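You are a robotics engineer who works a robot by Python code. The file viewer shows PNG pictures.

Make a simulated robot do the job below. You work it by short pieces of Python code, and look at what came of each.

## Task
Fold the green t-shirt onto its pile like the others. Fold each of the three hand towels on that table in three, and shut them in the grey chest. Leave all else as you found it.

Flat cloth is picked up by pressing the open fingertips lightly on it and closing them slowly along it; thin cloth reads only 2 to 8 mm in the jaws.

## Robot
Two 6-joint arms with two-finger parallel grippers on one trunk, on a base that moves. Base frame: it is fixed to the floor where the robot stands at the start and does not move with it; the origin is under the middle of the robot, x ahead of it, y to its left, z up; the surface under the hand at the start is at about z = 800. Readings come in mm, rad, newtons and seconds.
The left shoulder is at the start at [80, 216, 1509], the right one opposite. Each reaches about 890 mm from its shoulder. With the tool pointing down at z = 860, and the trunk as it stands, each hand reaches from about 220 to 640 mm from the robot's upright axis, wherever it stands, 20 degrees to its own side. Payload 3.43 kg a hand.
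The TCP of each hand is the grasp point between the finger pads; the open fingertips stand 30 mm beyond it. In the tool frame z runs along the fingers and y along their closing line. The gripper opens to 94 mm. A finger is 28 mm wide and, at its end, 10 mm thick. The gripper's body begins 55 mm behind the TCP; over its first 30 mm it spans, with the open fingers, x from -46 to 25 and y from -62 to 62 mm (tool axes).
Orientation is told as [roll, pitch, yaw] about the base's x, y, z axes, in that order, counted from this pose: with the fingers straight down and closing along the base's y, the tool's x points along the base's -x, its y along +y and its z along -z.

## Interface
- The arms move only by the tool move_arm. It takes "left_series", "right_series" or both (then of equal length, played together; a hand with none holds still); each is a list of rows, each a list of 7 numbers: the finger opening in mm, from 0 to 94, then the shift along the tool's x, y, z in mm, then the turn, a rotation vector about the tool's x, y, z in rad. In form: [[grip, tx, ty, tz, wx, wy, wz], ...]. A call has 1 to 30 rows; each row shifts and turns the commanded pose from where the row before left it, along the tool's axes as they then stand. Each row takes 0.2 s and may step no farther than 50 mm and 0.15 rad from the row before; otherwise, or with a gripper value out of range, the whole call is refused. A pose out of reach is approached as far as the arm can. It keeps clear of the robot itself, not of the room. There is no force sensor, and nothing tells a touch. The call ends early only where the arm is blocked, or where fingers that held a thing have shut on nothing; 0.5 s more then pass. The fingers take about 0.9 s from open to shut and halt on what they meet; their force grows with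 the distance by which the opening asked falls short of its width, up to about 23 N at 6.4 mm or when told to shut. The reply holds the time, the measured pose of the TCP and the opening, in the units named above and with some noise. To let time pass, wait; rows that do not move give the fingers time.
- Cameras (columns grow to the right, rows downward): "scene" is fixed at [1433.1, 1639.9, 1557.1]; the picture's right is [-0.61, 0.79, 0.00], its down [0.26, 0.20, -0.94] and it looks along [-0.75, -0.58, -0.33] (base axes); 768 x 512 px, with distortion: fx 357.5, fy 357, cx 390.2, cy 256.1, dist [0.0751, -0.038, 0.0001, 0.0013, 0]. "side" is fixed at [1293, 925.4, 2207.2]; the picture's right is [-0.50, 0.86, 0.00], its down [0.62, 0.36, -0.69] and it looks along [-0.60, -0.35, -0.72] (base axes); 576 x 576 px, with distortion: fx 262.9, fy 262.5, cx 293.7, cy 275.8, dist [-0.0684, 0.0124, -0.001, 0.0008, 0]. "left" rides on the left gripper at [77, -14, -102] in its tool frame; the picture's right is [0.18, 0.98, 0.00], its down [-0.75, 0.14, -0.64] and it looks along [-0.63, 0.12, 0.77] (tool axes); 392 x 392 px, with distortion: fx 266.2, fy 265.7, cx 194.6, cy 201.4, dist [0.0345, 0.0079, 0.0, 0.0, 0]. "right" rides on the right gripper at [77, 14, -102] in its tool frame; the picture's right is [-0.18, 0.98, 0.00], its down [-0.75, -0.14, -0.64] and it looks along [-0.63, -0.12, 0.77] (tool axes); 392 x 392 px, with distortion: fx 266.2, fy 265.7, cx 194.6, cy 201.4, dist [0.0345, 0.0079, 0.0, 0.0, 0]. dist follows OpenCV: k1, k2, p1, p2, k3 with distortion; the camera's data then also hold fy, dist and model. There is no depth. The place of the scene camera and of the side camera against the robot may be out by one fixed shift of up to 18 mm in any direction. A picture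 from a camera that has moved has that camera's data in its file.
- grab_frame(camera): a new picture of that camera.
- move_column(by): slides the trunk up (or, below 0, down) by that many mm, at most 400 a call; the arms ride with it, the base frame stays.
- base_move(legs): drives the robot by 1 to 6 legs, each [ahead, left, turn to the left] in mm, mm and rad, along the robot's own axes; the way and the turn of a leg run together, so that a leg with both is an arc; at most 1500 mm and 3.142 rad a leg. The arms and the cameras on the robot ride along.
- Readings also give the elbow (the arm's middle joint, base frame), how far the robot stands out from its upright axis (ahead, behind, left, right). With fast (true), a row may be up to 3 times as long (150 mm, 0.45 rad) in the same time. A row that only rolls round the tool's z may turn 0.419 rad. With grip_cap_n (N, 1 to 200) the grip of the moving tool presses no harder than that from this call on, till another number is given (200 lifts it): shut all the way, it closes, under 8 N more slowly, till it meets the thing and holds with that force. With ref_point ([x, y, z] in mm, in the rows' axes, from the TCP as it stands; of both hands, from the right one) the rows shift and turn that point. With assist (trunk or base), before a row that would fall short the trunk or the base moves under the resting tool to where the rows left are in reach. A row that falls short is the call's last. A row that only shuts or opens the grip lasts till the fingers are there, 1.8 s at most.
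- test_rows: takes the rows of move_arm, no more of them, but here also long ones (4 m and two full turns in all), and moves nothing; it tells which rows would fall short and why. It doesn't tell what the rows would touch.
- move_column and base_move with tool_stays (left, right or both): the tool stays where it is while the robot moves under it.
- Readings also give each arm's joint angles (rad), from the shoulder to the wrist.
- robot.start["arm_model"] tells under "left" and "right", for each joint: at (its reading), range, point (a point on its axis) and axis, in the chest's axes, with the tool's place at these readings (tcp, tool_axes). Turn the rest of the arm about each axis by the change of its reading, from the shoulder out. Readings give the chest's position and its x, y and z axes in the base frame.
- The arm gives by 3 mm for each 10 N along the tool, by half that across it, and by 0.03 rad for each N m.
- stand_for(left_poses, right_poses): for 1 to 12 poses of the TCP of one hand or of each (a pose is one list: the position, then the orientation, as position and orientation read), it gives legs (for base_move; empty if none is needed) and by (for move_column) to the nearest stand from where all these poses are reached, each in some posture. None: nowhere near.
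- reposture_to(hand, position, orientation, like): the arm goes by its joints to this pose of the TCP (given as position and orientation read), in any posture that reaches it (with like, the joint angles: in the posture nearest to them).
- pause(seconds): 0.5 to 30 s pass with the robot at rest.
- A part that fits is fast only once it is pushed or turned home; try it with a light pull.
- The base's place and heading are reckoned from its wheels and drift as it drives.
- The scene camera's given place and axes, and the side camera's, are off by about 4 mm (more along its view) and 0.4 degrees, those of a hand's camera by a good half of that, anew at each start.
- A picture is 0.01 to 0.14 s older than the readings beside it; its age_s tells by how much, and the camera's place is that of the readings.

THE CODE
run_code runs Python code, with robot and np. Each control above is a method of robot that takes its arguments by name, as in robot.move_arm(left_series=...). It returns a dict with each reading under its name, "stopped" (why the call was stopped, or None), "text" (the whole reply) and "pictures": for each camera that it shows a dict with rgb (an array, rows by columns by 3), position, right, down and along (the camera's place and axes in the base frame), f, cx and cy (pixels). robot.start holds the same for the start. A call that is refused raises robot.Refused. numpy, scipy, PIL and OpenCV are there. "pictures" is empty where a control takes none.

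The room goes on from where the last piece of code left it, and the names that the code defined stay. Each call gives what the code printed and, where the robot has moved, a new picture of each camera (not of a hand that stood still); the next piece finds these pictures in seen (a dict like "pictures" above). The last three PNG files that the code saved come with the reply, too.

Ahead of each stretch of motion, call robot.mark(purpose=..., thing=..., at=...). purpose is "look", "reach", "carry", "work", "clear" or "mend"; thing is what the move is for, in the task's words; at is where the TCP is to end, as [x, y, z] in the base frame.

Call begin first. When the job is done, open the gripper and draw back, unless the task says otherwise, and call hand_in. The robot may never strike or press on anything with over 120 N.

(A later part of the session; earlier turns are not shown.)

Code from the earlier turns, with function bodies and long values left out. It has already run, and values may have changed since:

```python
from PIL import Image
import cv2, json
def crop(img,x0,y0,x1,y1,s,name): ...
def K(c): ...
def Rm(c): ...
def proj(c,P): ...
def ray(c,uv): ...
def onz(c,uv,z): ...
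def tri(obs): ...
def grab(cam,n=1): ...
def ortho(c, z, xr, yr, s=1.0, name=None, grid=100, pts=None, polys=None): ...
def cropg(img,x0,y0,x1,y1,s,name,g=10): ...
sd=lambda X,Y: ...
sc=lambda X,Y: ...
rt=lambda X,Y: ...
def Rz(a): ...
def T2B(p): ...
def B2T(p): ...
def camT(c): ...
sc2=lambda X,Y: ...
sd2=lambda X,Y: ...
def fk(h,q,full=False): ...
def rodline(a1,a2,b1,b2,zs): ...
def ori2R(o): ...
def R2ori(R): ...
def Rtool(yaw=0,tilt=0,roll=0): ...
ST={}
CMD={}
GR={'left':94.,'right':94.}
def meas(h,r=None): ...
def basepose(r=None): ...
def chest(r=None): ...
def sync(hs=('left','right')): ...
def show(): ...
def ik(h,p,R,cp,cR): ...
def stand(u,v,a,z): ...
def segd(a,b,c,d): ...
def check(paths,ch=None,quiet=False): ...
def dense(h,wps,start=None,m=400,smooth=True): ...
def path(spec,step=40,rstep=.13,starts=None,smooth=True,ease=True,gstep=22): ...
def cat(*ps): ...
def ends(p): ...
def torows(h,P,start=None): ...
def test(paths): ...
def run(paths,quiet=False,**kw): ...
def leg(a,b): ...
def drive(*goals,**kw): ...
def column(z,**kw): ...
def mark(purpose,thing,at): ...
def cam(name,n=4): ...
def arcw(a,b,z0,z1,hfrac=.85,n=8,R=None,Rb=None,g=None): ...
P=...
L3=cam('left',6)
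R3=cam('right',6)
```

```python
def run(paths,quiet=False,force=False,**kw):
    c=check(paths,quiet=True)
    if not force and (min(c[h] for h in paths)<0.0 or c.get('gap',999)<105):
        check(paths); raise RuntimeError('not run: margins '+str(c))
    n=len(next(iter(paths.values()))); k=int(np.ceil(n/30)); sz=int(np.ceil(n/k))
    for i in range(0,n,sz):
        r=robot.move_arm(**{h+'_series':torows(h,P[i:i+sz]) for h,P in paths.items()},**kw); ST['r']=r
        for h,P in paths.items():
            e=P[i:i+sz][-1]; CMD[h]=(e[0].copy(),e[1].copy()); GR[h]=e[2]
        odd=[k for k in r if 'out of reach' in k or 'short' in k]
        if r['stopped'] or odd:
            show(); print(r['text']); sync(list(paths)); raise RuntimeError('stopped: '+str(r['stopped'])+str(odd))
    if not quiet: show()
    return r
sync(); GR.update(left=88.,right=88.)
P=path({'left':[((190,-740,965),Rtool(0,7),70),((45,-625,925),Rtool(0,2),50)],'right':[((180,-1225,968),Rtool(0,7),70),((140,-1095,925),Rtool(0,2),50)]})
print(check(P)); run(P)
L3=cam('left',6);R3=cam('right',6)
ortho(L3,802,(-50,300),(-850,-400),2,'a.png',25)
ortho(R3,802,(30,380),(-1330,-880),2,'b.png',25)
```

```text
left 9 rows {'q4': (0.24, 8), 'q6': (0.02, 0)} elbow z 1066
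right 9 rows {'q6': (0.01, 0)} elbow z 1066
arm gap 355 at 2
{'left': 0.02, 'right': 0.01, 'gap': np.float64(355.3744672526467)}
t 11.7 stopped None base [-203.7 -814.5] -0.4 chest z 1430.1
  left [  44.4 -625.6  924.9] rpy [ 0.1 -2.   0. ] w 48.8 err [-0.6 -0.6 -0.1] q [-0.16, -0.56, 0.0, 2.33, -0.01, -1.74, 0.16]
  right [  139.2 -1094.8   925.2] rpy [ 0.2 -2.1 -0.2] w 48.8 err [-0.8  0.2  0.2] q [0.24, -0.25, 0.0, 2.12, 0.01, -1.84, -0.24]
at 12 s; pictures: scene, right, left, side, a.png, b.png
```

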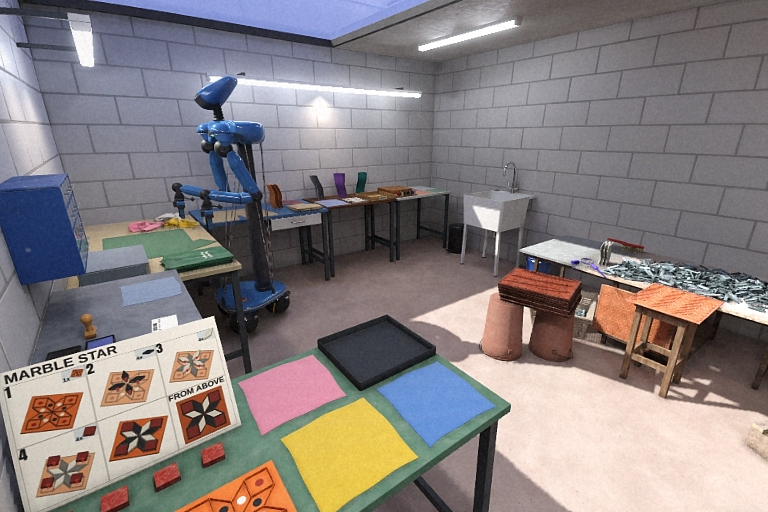

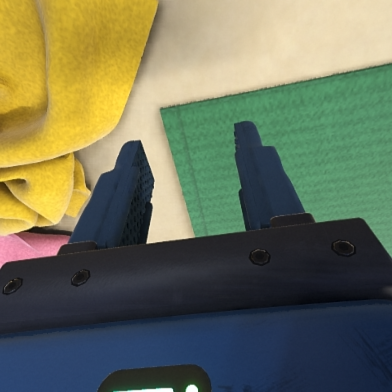

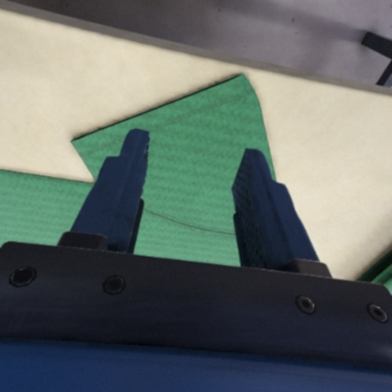

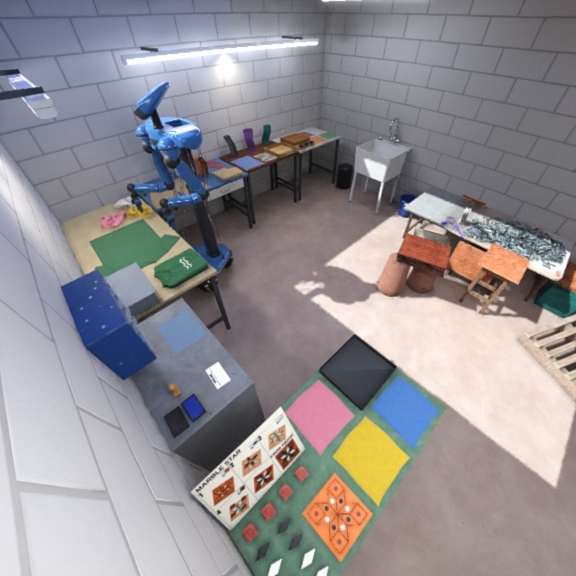

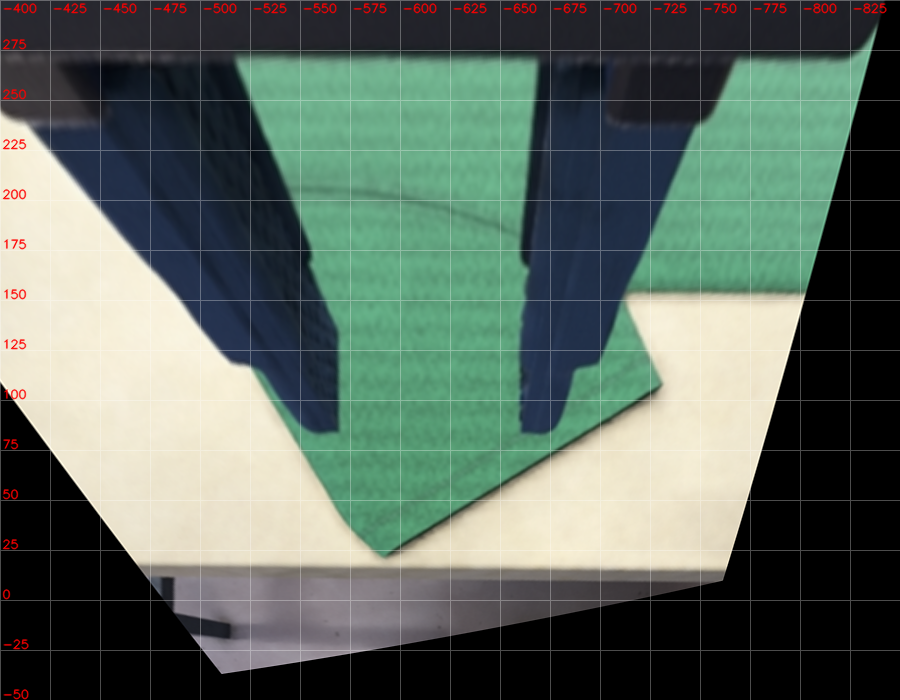

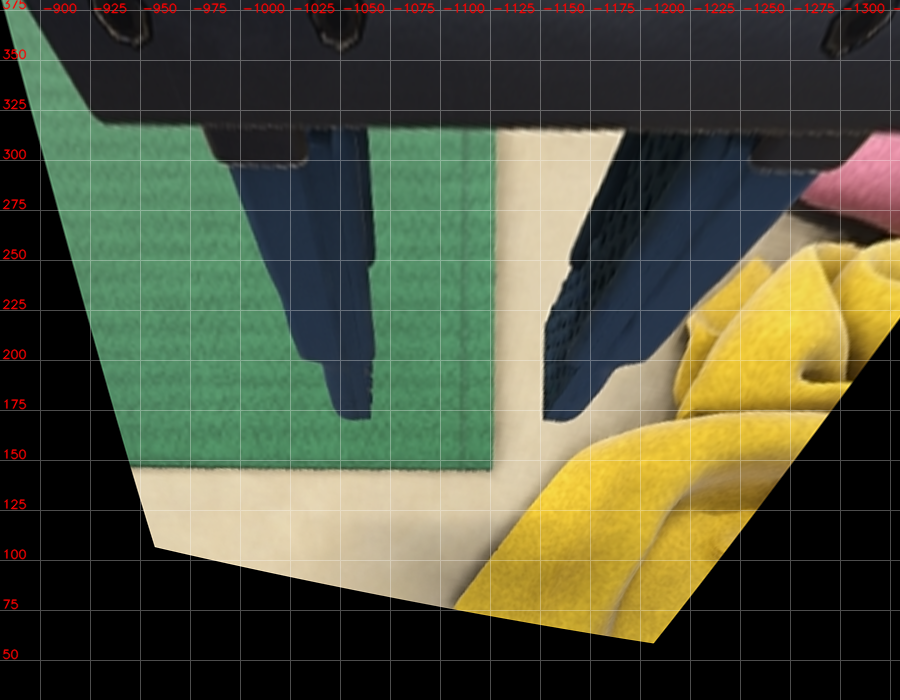

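```python
gL=np.array([62,-611.]); gR=np.array([163,-1094.])
mark('reach','green t-shirt',np.r_[gL,830])
P=path({'left':[(np.r_[gL,850],Rtool(),44)],'right':[(np.r_[gR,850],Rtool(),44)]},step=30)
P2=path({'left':[(np.r_[gL,830],Rtool(),44)],'right':[(np.r_[gR,830],Rtool(),44)]},step=8,starts=ends(P))
run(cat(P,P2))
```

```text
t 13.5 stopped None base [-203.7 -814.5] -0.4 chest z 1430.4
  left [  61.3 -611.4  832.5] rpy [0. 0. 0.] w 44.2 err [-0.7 -0.4  2.5] q [-0.05, -0.48, 0.0, 2.0, 0.0, -1.52, 0.06]
  right [  162.5 -1093.9   832.6] rpy [0.2 0.  0.3] w 42.9 err [-0.5  0.1  2.6] q [0.21, -0.17, 0.0, 1.77, 0.0, -1.6, -0.22]
at 14 s; pictures: scene, right, left, side
```

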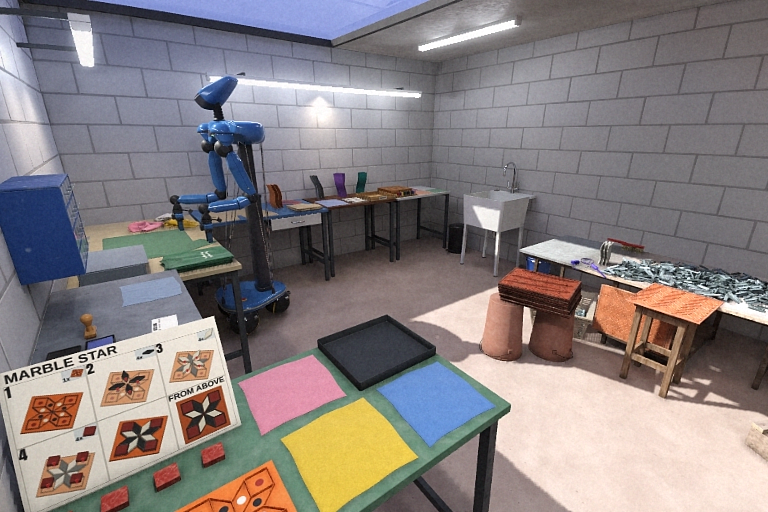

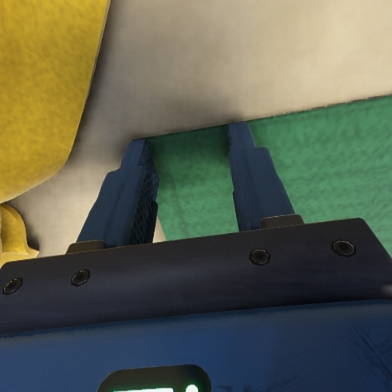

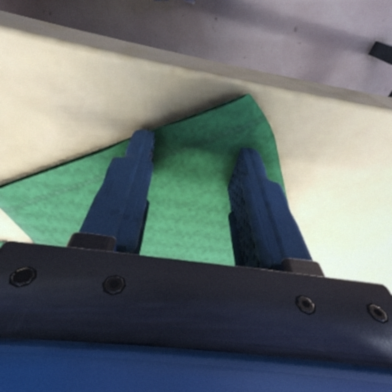

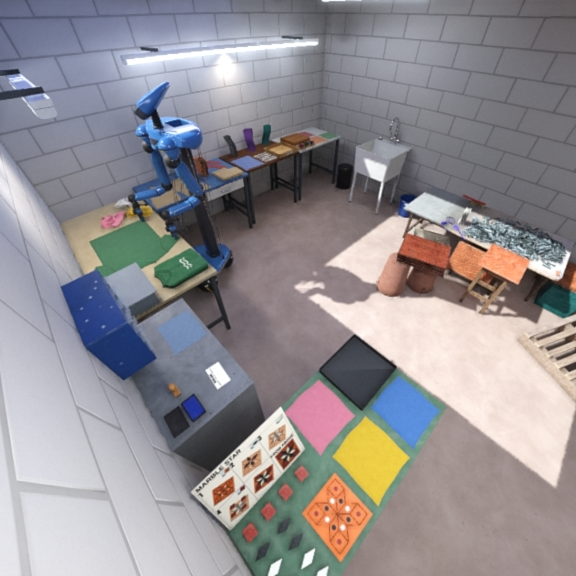

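```python
def closing(shift,n=7,hold=2,g1=0):
    out={}
    for h,s in shift.items():
        p,R=CMD[h]; g0=GR[h]; L=[]
        for i in range(1,n+1+hold):
            g=g0+(g1-g0)*min(i/n,1); f=np.clip((i-.5)/n,0,1)
            L.append((p+np.r_[s,0][:3]*f,R,g))
        out[h]=L
    return out
mark('work','green t-shirt',np.r_[gL,830])
run(closing({'left':(0,0),'right':(0,18)}))
def big(names,name,s=2):
    ims=[cv2.resize(grab(n,3)['rgb'][:290],None,fx=s,fy=s,interpolation=cv2.INTER_CUBIC)[::-1,::-1] for n in names]
    Image.fromarray(np.hstack(ims)).save(name)
big(['left','right'],'a.png')
```

```text
t 15.5 stopped None base [-203.7 -814.5] -0.4 chest z 1430.1
  left [  61.7 -611.4  832.5] rpy [-0.1 -0.3 -0.1] w 5.9 err [-0.3 -0.4  2.5] q [-0.05, -0.48, 0.0, 2.0, 0.0, -1.51, 0.06]
  right [  163.1 -1076.3   832.4] rpy [-0.3 -0.3 -0.2] w 5.0 err [ 0.1 -0.3  2.4] q [0.14, -0.18, 0.0, 1.78, -0.0, -1.59, -0.15]
at 15 s; pictures: scene, right, left, side, a.png
```

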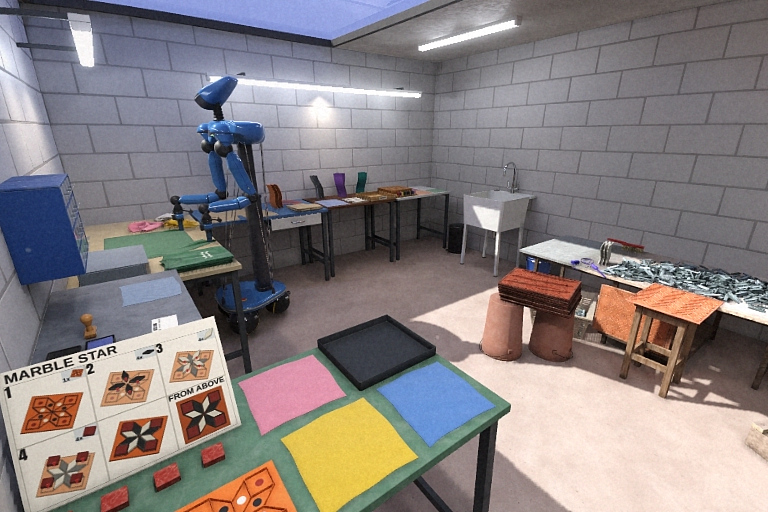

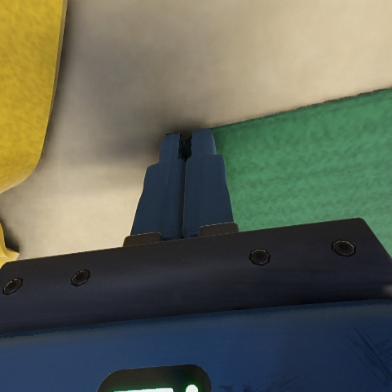

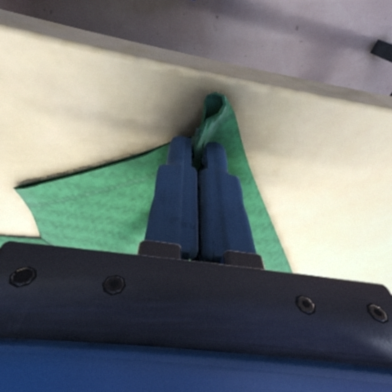

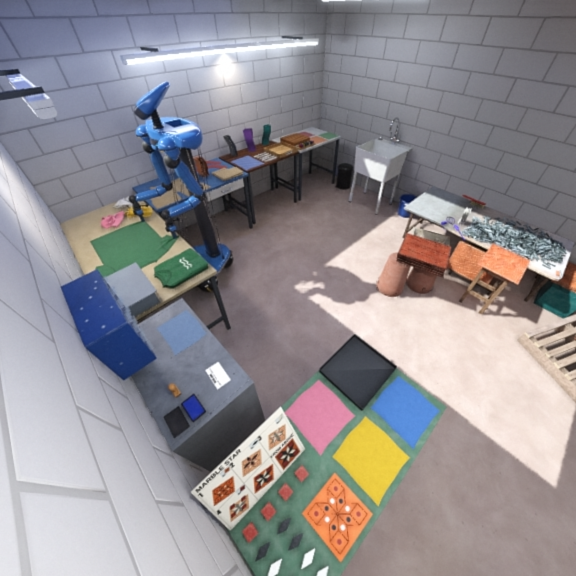

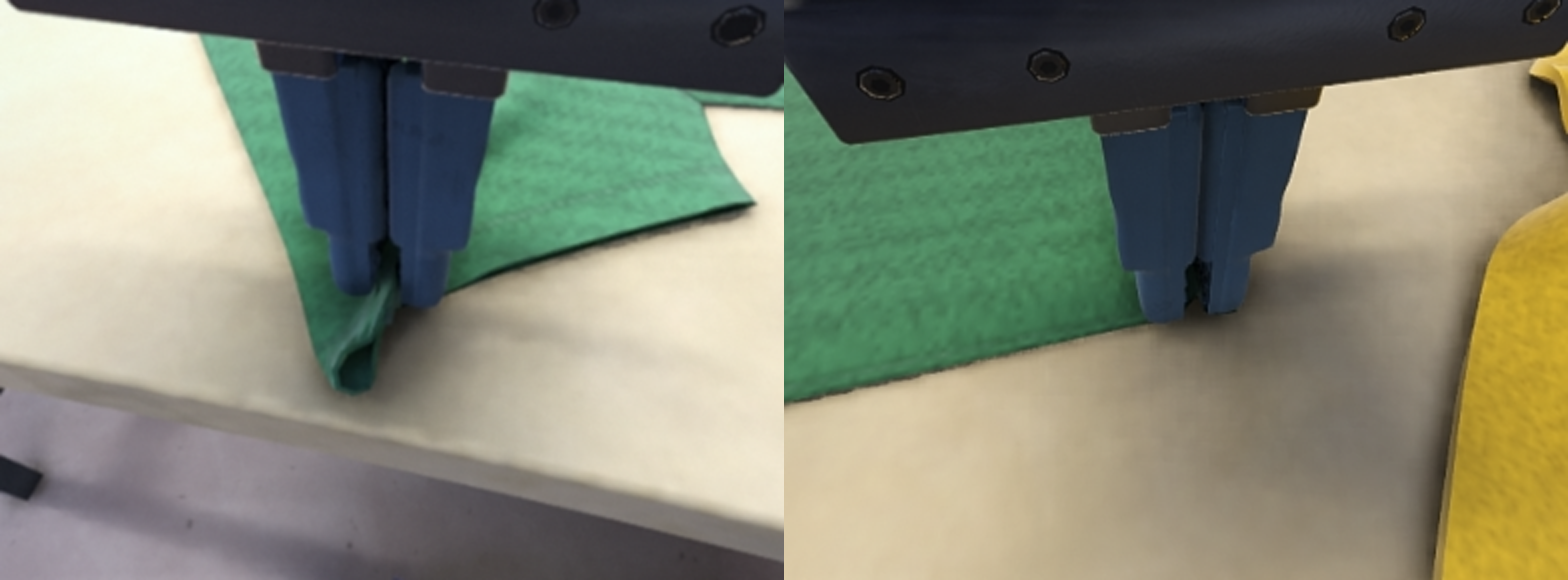

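```python
mark('work','green t-shirt',(434,-611,843))
WL=arcw((62,-611),(434,-611),832,843,R=Rtool(),Rb=Rtool(0,16))
for i,w in enumerate(WL): WL[i]=(w[0],Rtool(0,min(16,16*(i+1)/4.5)),None)
WR=arcw((163,-1076),(331,-1076),832,843,R=Rtool())
P=path({'left':WL,'right':WR},step=28)
print(check(P)); run(P)
big(['left','right'],'a.png')
ortho(cam('side',8),803,(-50,800),(-1250,-350),1,'b.png')
```

```text
left 20 rows {'q6': (0.13, 7)} elbow z 1066
right 20 rows {'q6': (0.18, 8)} elbow z 1066
arm gap 427 at 3
{'left': 0.13, 'right': 0.18, 'gap': np.float64(427.14342613210897)}
t 19.9 stopped None base [-203.7 -814.5] -0.4 chest z 1430.1
  left [ 433.5 -610.2  843.7] rpy [ -0.2 -15.9   0. ] w 5.6 err [-0.5  0.8  0.7] q [-0.01, 0.43, 0.0, 1.02, -0.0, -1.17, 0.02]
  right [  329.7 -1075.8   843.2] rpy [-0.1 -0.1 -0.1] w 4.6 err [-1.3  0.2  0.2] q [0.09, 0.28, 0.0, 1.26, 0.0, -1.55, -0.09]
at 20 s; pictures: scene, right, left, side, a.png, b.png
```

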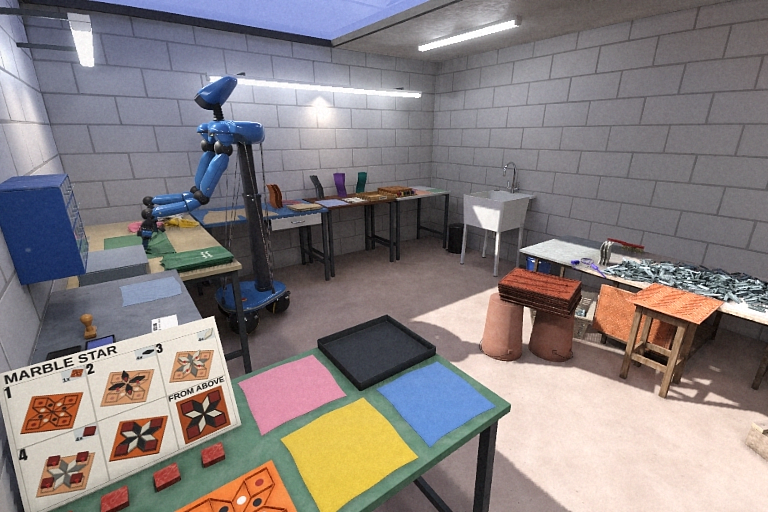

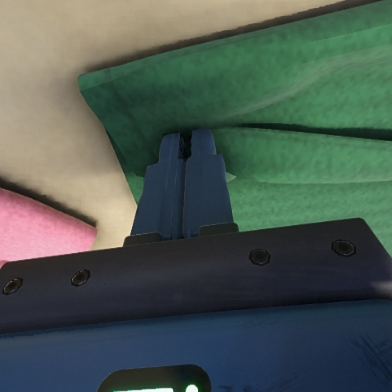

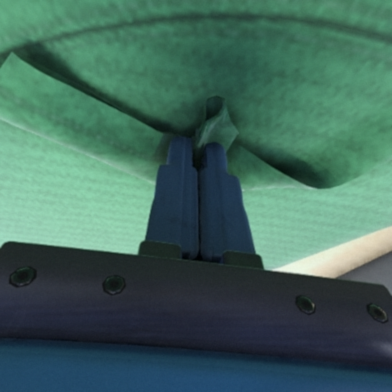

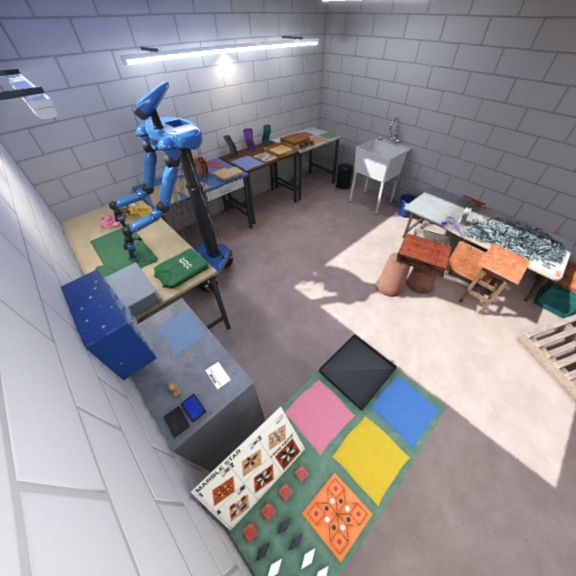

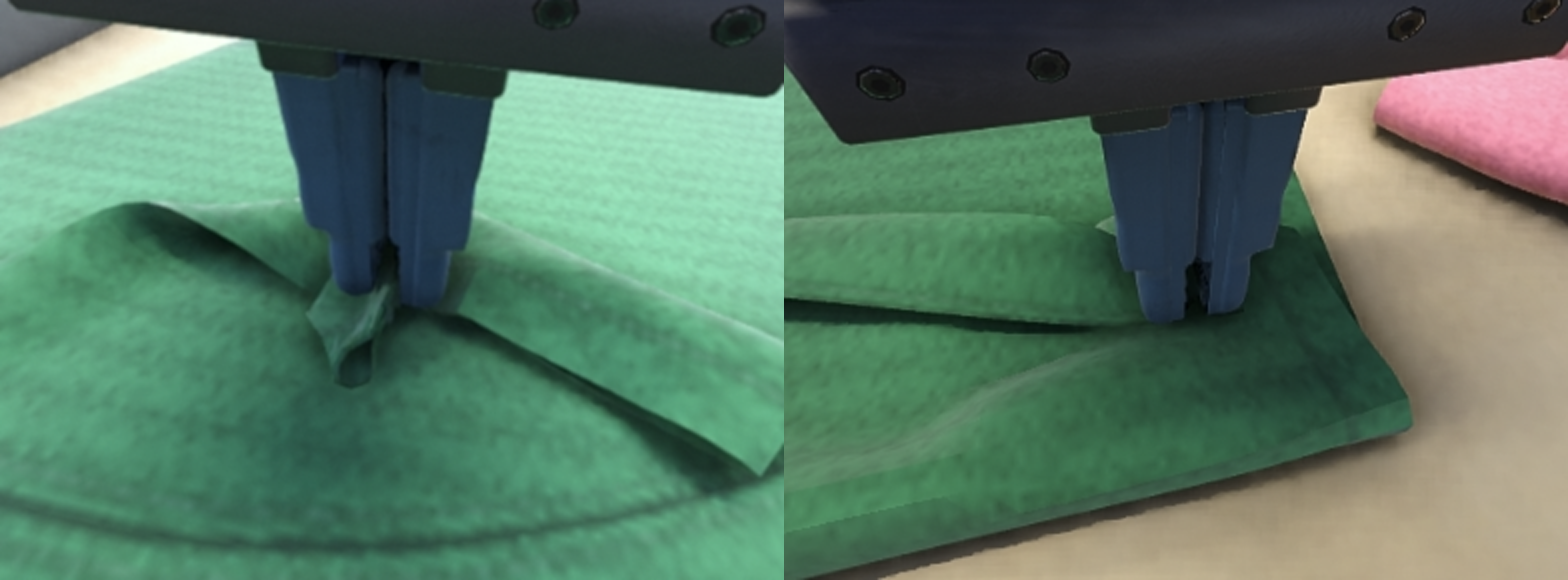

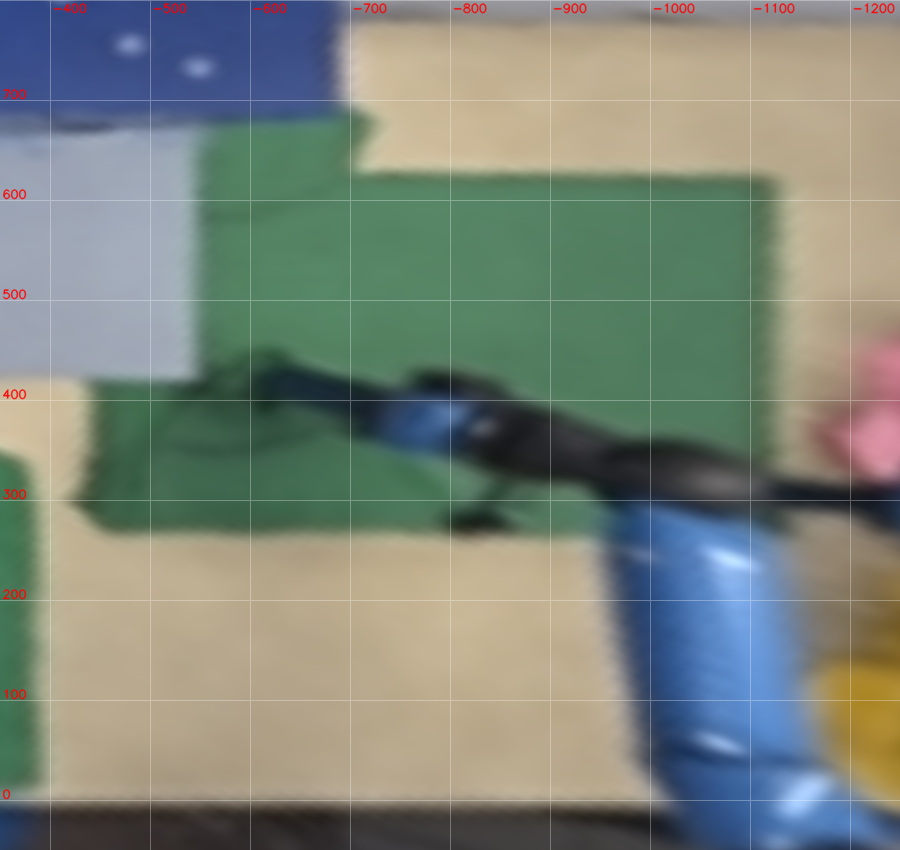

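```python
L4=cam('left',4);R4=cam('right',4)
ortho(R4,808,(220,520),(-1250,-850),2.2,'a.png',25)
ortho(L4,808,(300,800),(-850,-350),1.8,'b.png',25)
ortho(cam('scene',12),806,(-50,800),(-1250,-350),1,'c.png')
```

```text
at 20 s; pictures: a.png, b.png, c.png
```

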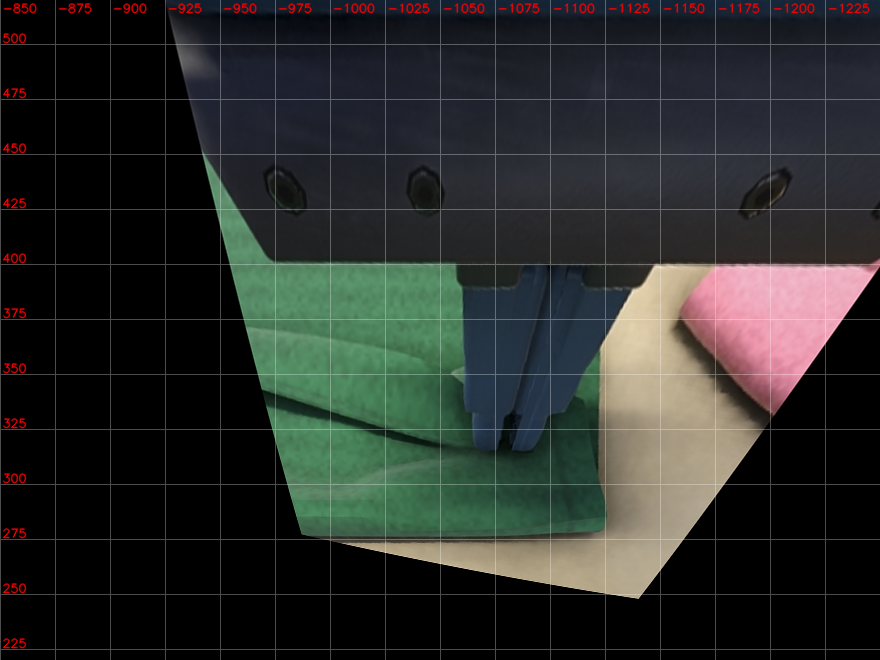

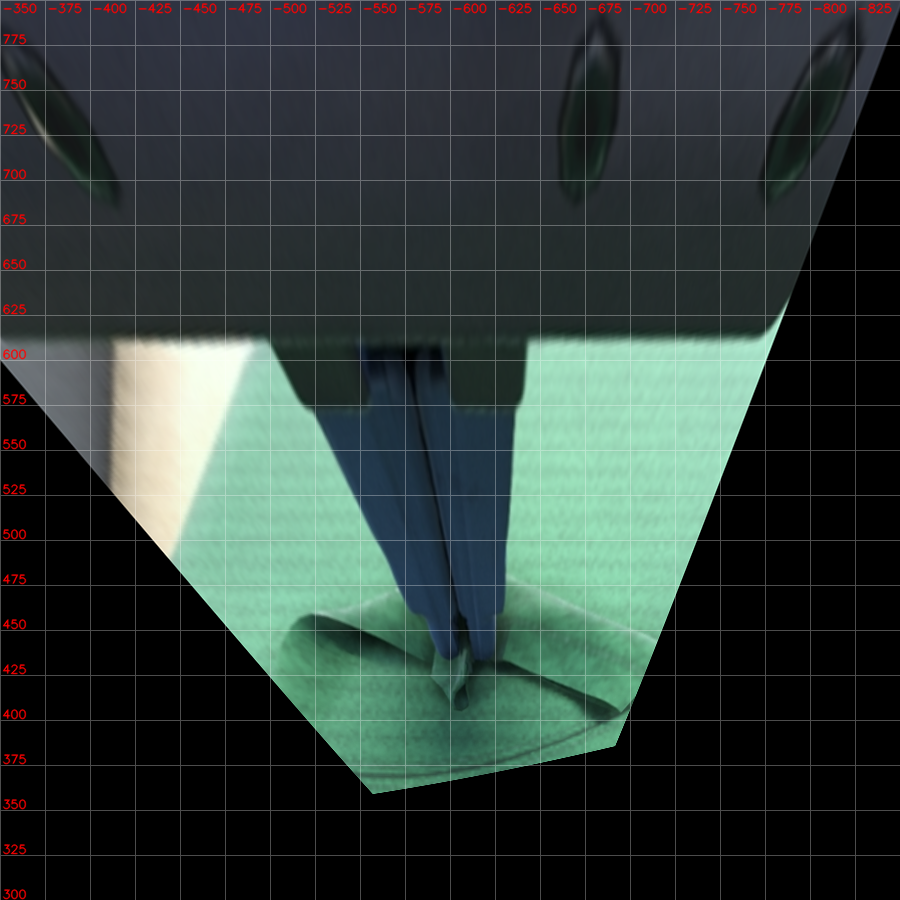

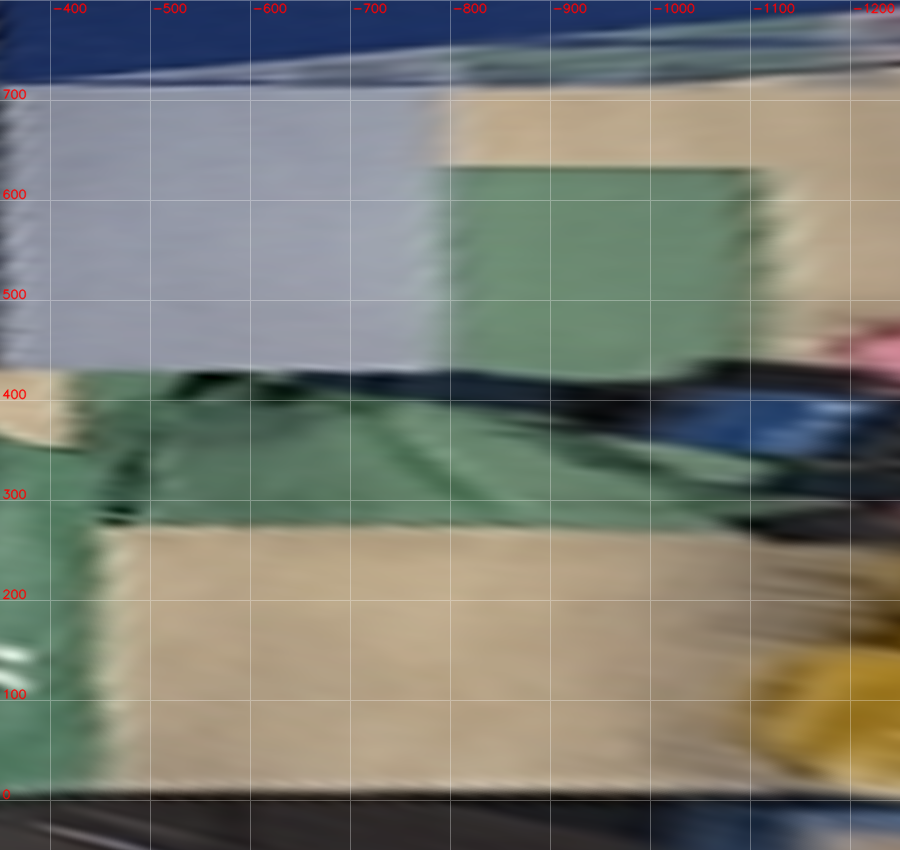

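```python
mark('mend','green t-shirt',(392,-611,843))
f=lambda L,v,T:[((u,v,z),Rtool(0,t),None) for (u,z),t in zip(L,T)]
Pa=path({'left':f([(400,925),(330,995),(250,1025),(178,1000)],-611,[17,19,22,24]),'right':f([(315,880),(285,908),(245,918),(207,900)],-1078,[0,0,0,0])},step=35)
Pb=path({'left':f([(235,995),(300,978),(360,920),(392,843)],-611,[20,16,12,10]),'right':f([(235,900),(265,892),(290,870),(303,843)],-1078,[0,0,0,0])},step=30,starts=ends(Pa))
P=cat(Pa,Pb); print(check(P)); run(P)
L4=cam('left',4);R4=cam('right',4)
ortho(R4,808,(200,500),(-1250,-850),2.2,'a.png',25)
ortho(L4,808,(250,750),(-850,-350),1.8,'b.png',25)
ortho(cam('scene',12),806,(-50,800),(-1250,-350),1,'c.png')
```

```text
left 22 rows {'q4': (0.18, 10), 'q6': (0.21, 7)} elbow z 1066
right 22 rows {'q6': (0.16, 8)} elbow z 1066
arm gap 429 at 10
{'left': 0.18, 'right': 0.16, 'gap': np.float64(429.1337678311131)}
t 24.7 stopped None base [-203.7 -814.5] -0.4 chest z 1430.1
  left [ 392.  -610.7  842.8] rpy [ 0.1 -9.9  0.1] w 5.6 err [-0.   0.3 -0.2] q [-0.01, 0.35, 0.0, 1.15, -0.0, -1.33, 0.02]
  right [  302.  -1077.6   843.6] rpy [-0.1 -0.1 -0.2] w 4.6 err [-1.   0.4  0.6] q [0.1, 0.2, 0.0, 1.38, 0.0, -1.58, -0.1]
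at 25 s; pictures: scene, right, left, side, a.png, b.png, c.png
```

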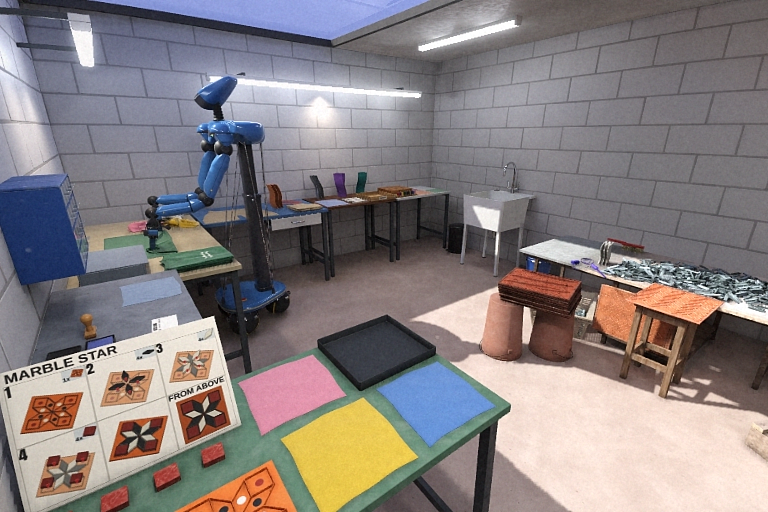

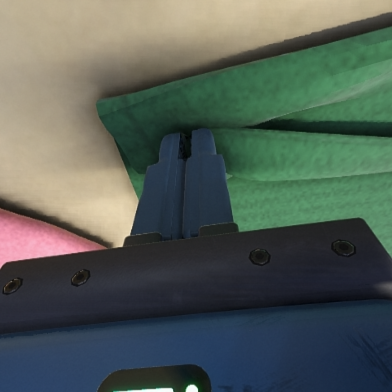

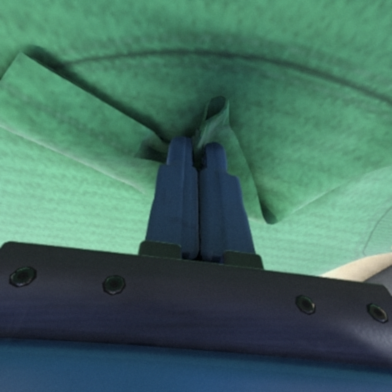

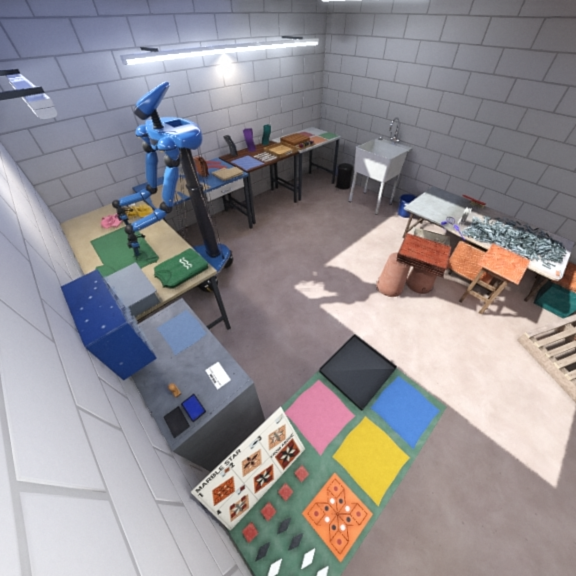

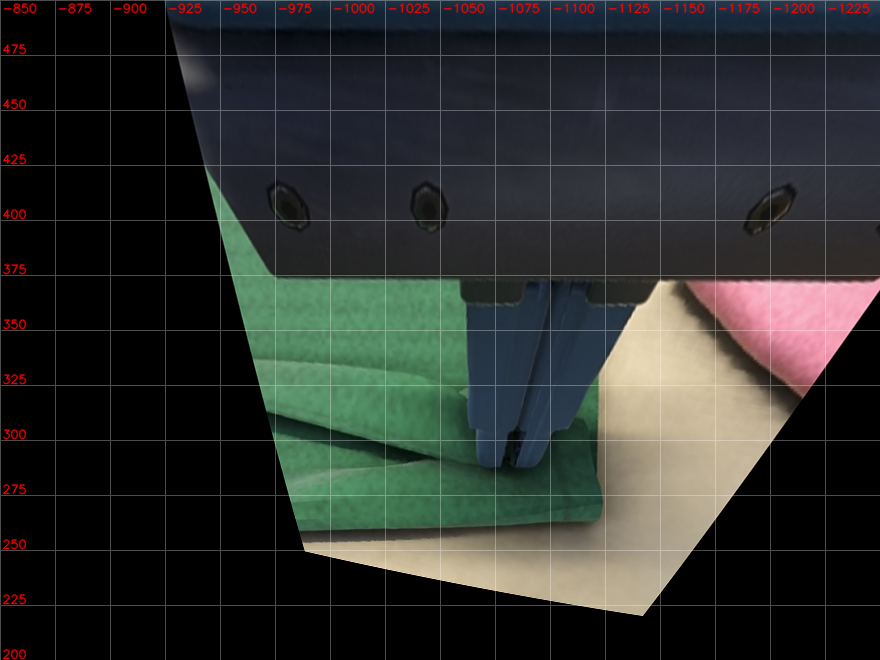

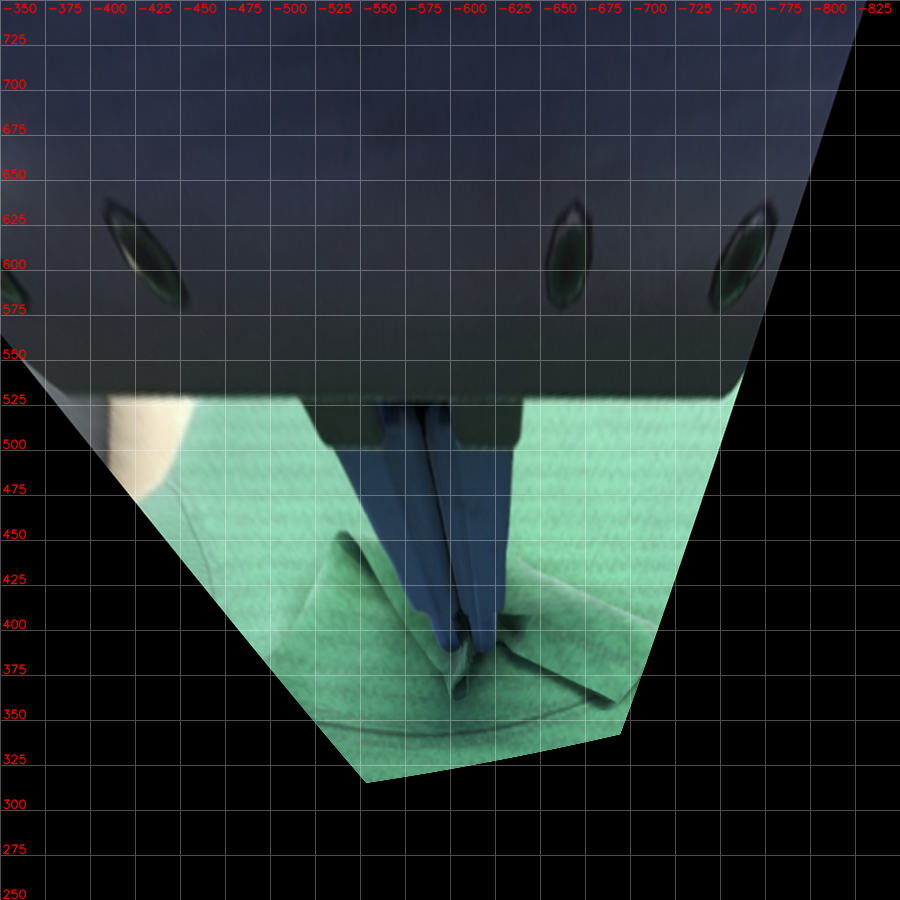

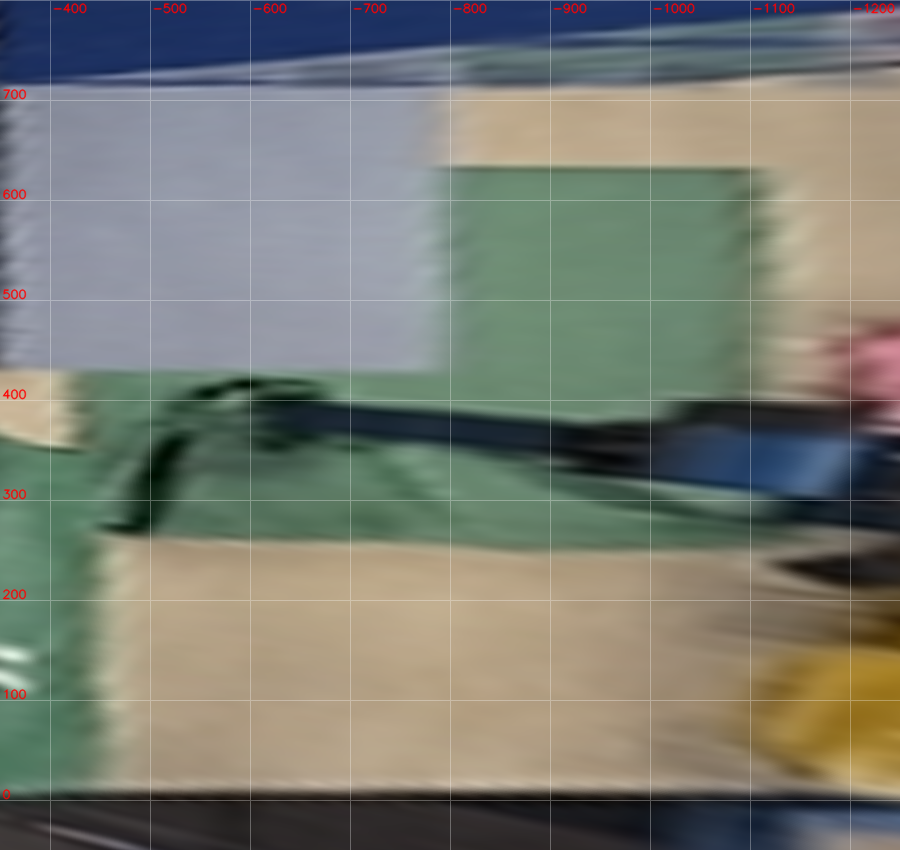

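```python
mark('clear','green t-shirt',(270,-540,935))
Pa=closing({'left':(4,0),'right':(4,-10)},n=3,hold=1,g1=36)
Pb=path({'left':[((400,-611,880),None,40),((350,-575,930),Rtool(0,5),44),((270,-520,935),Rtool(0,0),44)],
         'right':[((310,-1088,875),None,40),((295,-1090,920),None,44),((250,-1090,935),Rtool(0,0),44)]},starts=ends(Pa))
P=cat(Pa,Pb); print(check(P)); run(P)
L4=cam('left',4);R4=cam('right',4)
ortho(R4,808,(150,500),(-1250,-850),2.2,'a.png',25)
ortho(L4,808,(150,550),(-800,-350),2,'b.png',25)
ortho(cam('side',12),806,(-50,800),(-1250,-350),1,'c.png')
```

```text
left 11 rows {'q6': (0.12, 10)} elbow z 1076
right 11 rows {'q6': (0.1, 10)} elbow z 1072
arm gap 431 at 0
{'left': 0.12, 'right': 0.1, 'gap': np.float64(431.1948471292115)}
t 27.3 stopped None base [-203.8 -814.5] -0.4 chest z 1430.1
  left [ 269.3 -519.6  934.6] rpy [-0.1 -0.3  0.1] w 44.2 err [-0.7  0.4 -0.4] q [0.22, 0.12, 0.0, 1.77, 0.0, -1.88, -0.2]
  right [  248.9 -1089.5   935.3] rpy [ 0.  -0.1 -0.2] w 42.2 err [-1.1  0.5  0.3] q [0.14, 0.07, 0.0, 1.83, 0.0, -1.9, -0.15]
at 27 s; pictures: scene, right, left, side, a.png, b.png, c.png
```

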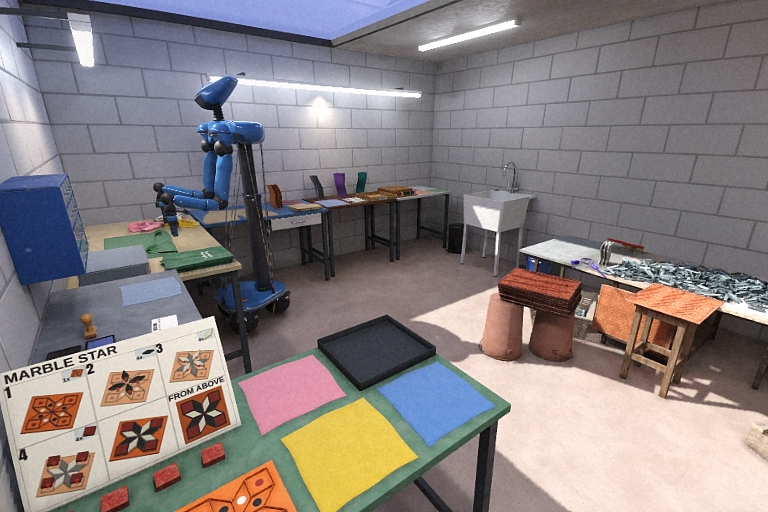

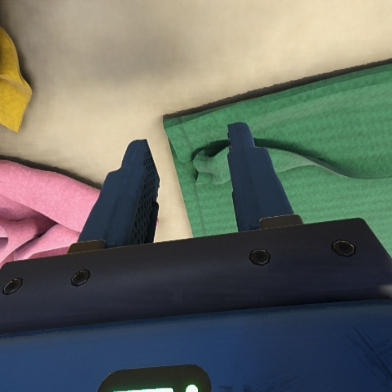

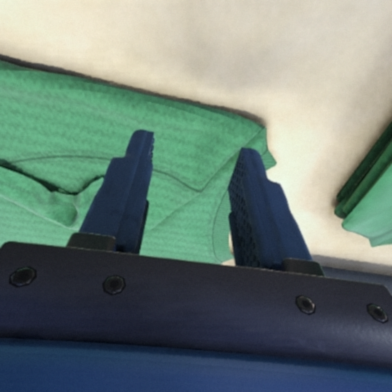

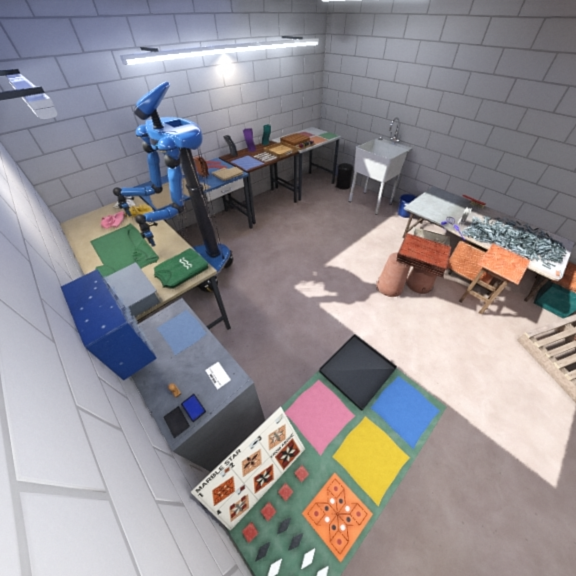

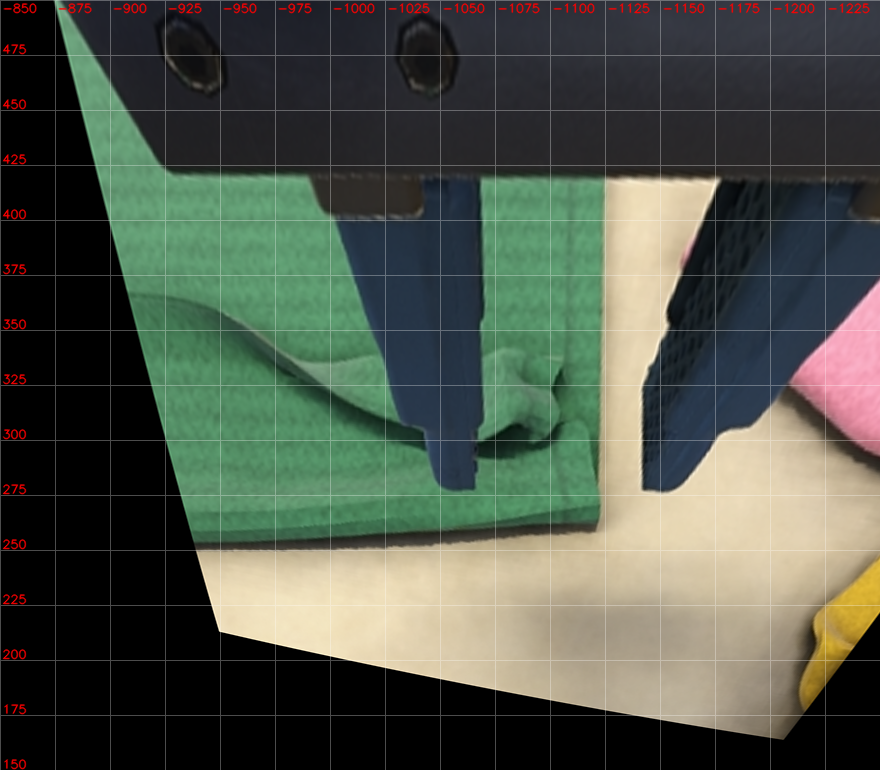

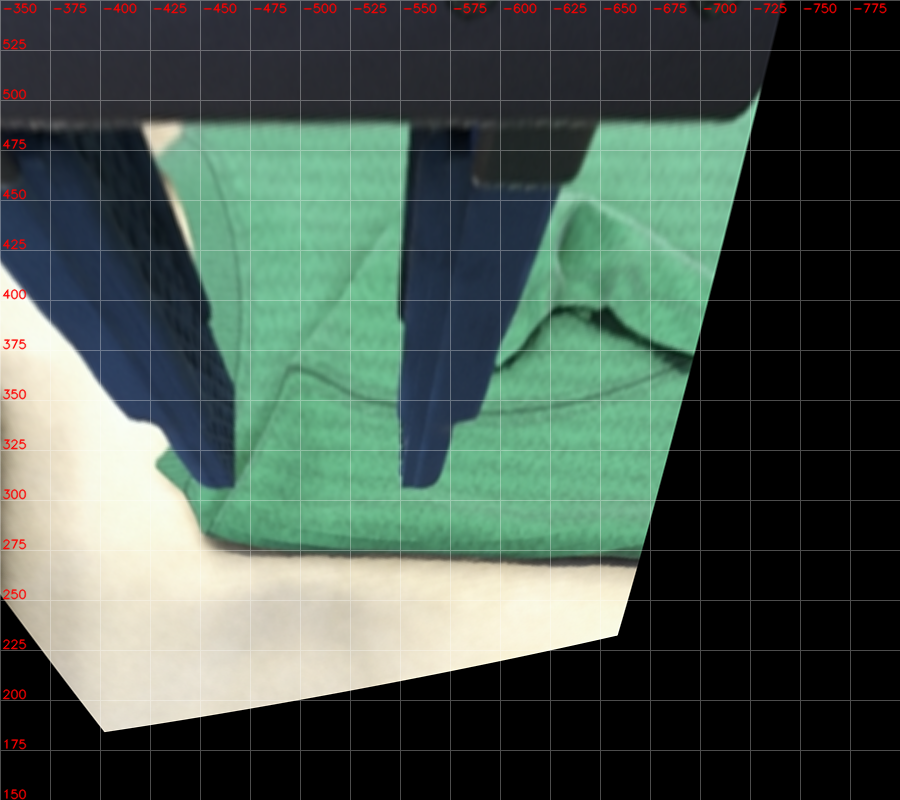

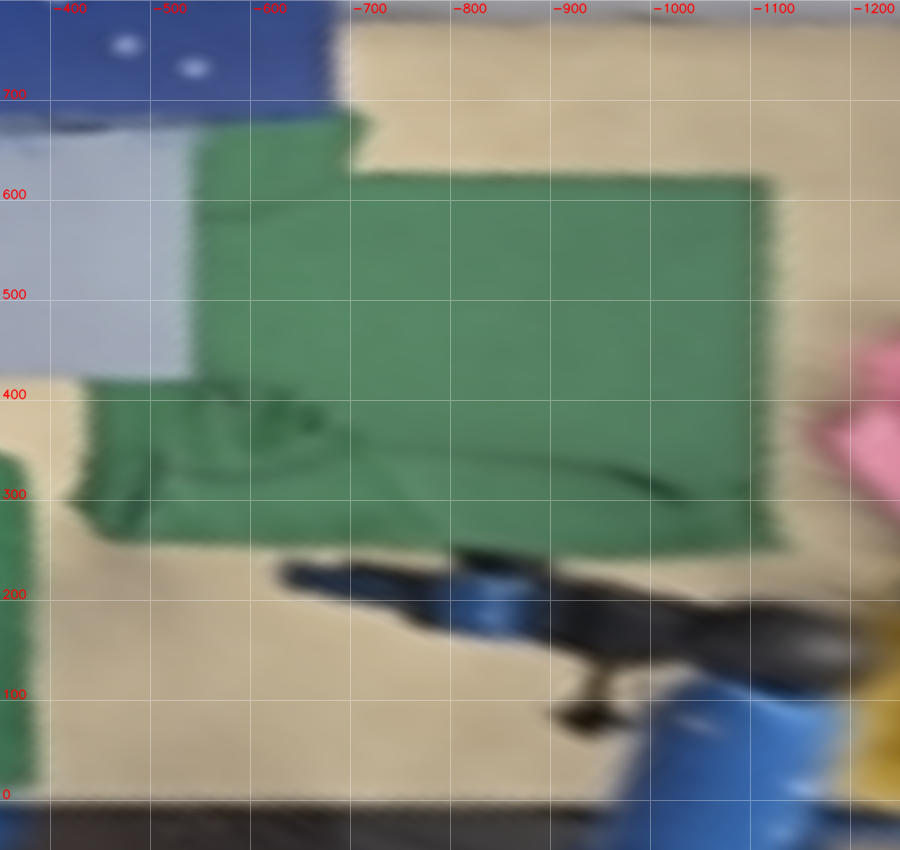

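```python
dL=np.array([295,-488.]); dR=np.array([277,-1089.])
mark('reach','green t-shirt',np.r_[dL,833])
Pa=path({'left':[(np.r_[dL,852],Rtool(),34)],'right':[(np.r_[dR,852],Rtool(),34)]},step=30)
Pb=path({'left':[(np.r_[dL,832.5],)],'right':[(np.r_[dR,832.5],)]},step=9,starts=ends(Pa))
run(cat(Pa,Pb))
mark('work','green t-shirt',np.r_[dL+[-215,45],833])
P=path({'left':[(np.r_[dL+[-30,3],832.5],)],'right':[(np.r_[dR+[-30,3],832.5],)]},step=12)
run(P)
big(['left','right'],'a.png')
ortho(cam('scene',8),806,(-50,800),(-1250,-350),1,'c.png')
```

```text
t 29.5 stopped None base [-203.8 -814.5] -0.4 chest z 1430.2
  left [ 294.4 -487.2  834.8] rpy [-0.2  0.   0.2] w 34.3 err [-0.6  0.8  2.3] q [0.28, 0.21, 0.0, 1.34, 0.0, -1.55, -0.26]
  right [  276.4 -1088.9   834.9] rpy [ 0.1  0.  -0.1] w 34.3 err [-0.6  0.1  2.4] q [0.13, 0.14, 0.0, 1.44, 0.0, -1.57, -0.14]
t 30.8 stopped None base [-203.7 -814.5] -0.4 chest z 1430.1
  left [ 265.8 -484.5  834.8] rpy [-0.2 -0.2  0.1] w 34.3 err [0.8 0.5 2.3] q [0.3, 0.13, 0.0, 1.45, 0.0, -1.57, -0.29]
  right [  248.1 -1086.2   834.7] rpy [ 0.  -0.2 -0.2] w 34.3 err [ 1.1 -0.2  2.2] q [0.14, 0.05, 0.0, 1.54, 0.0, -1.59, -0.14]
at 31 s; pictures: scene, right, left, side, a.png, c.png
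```

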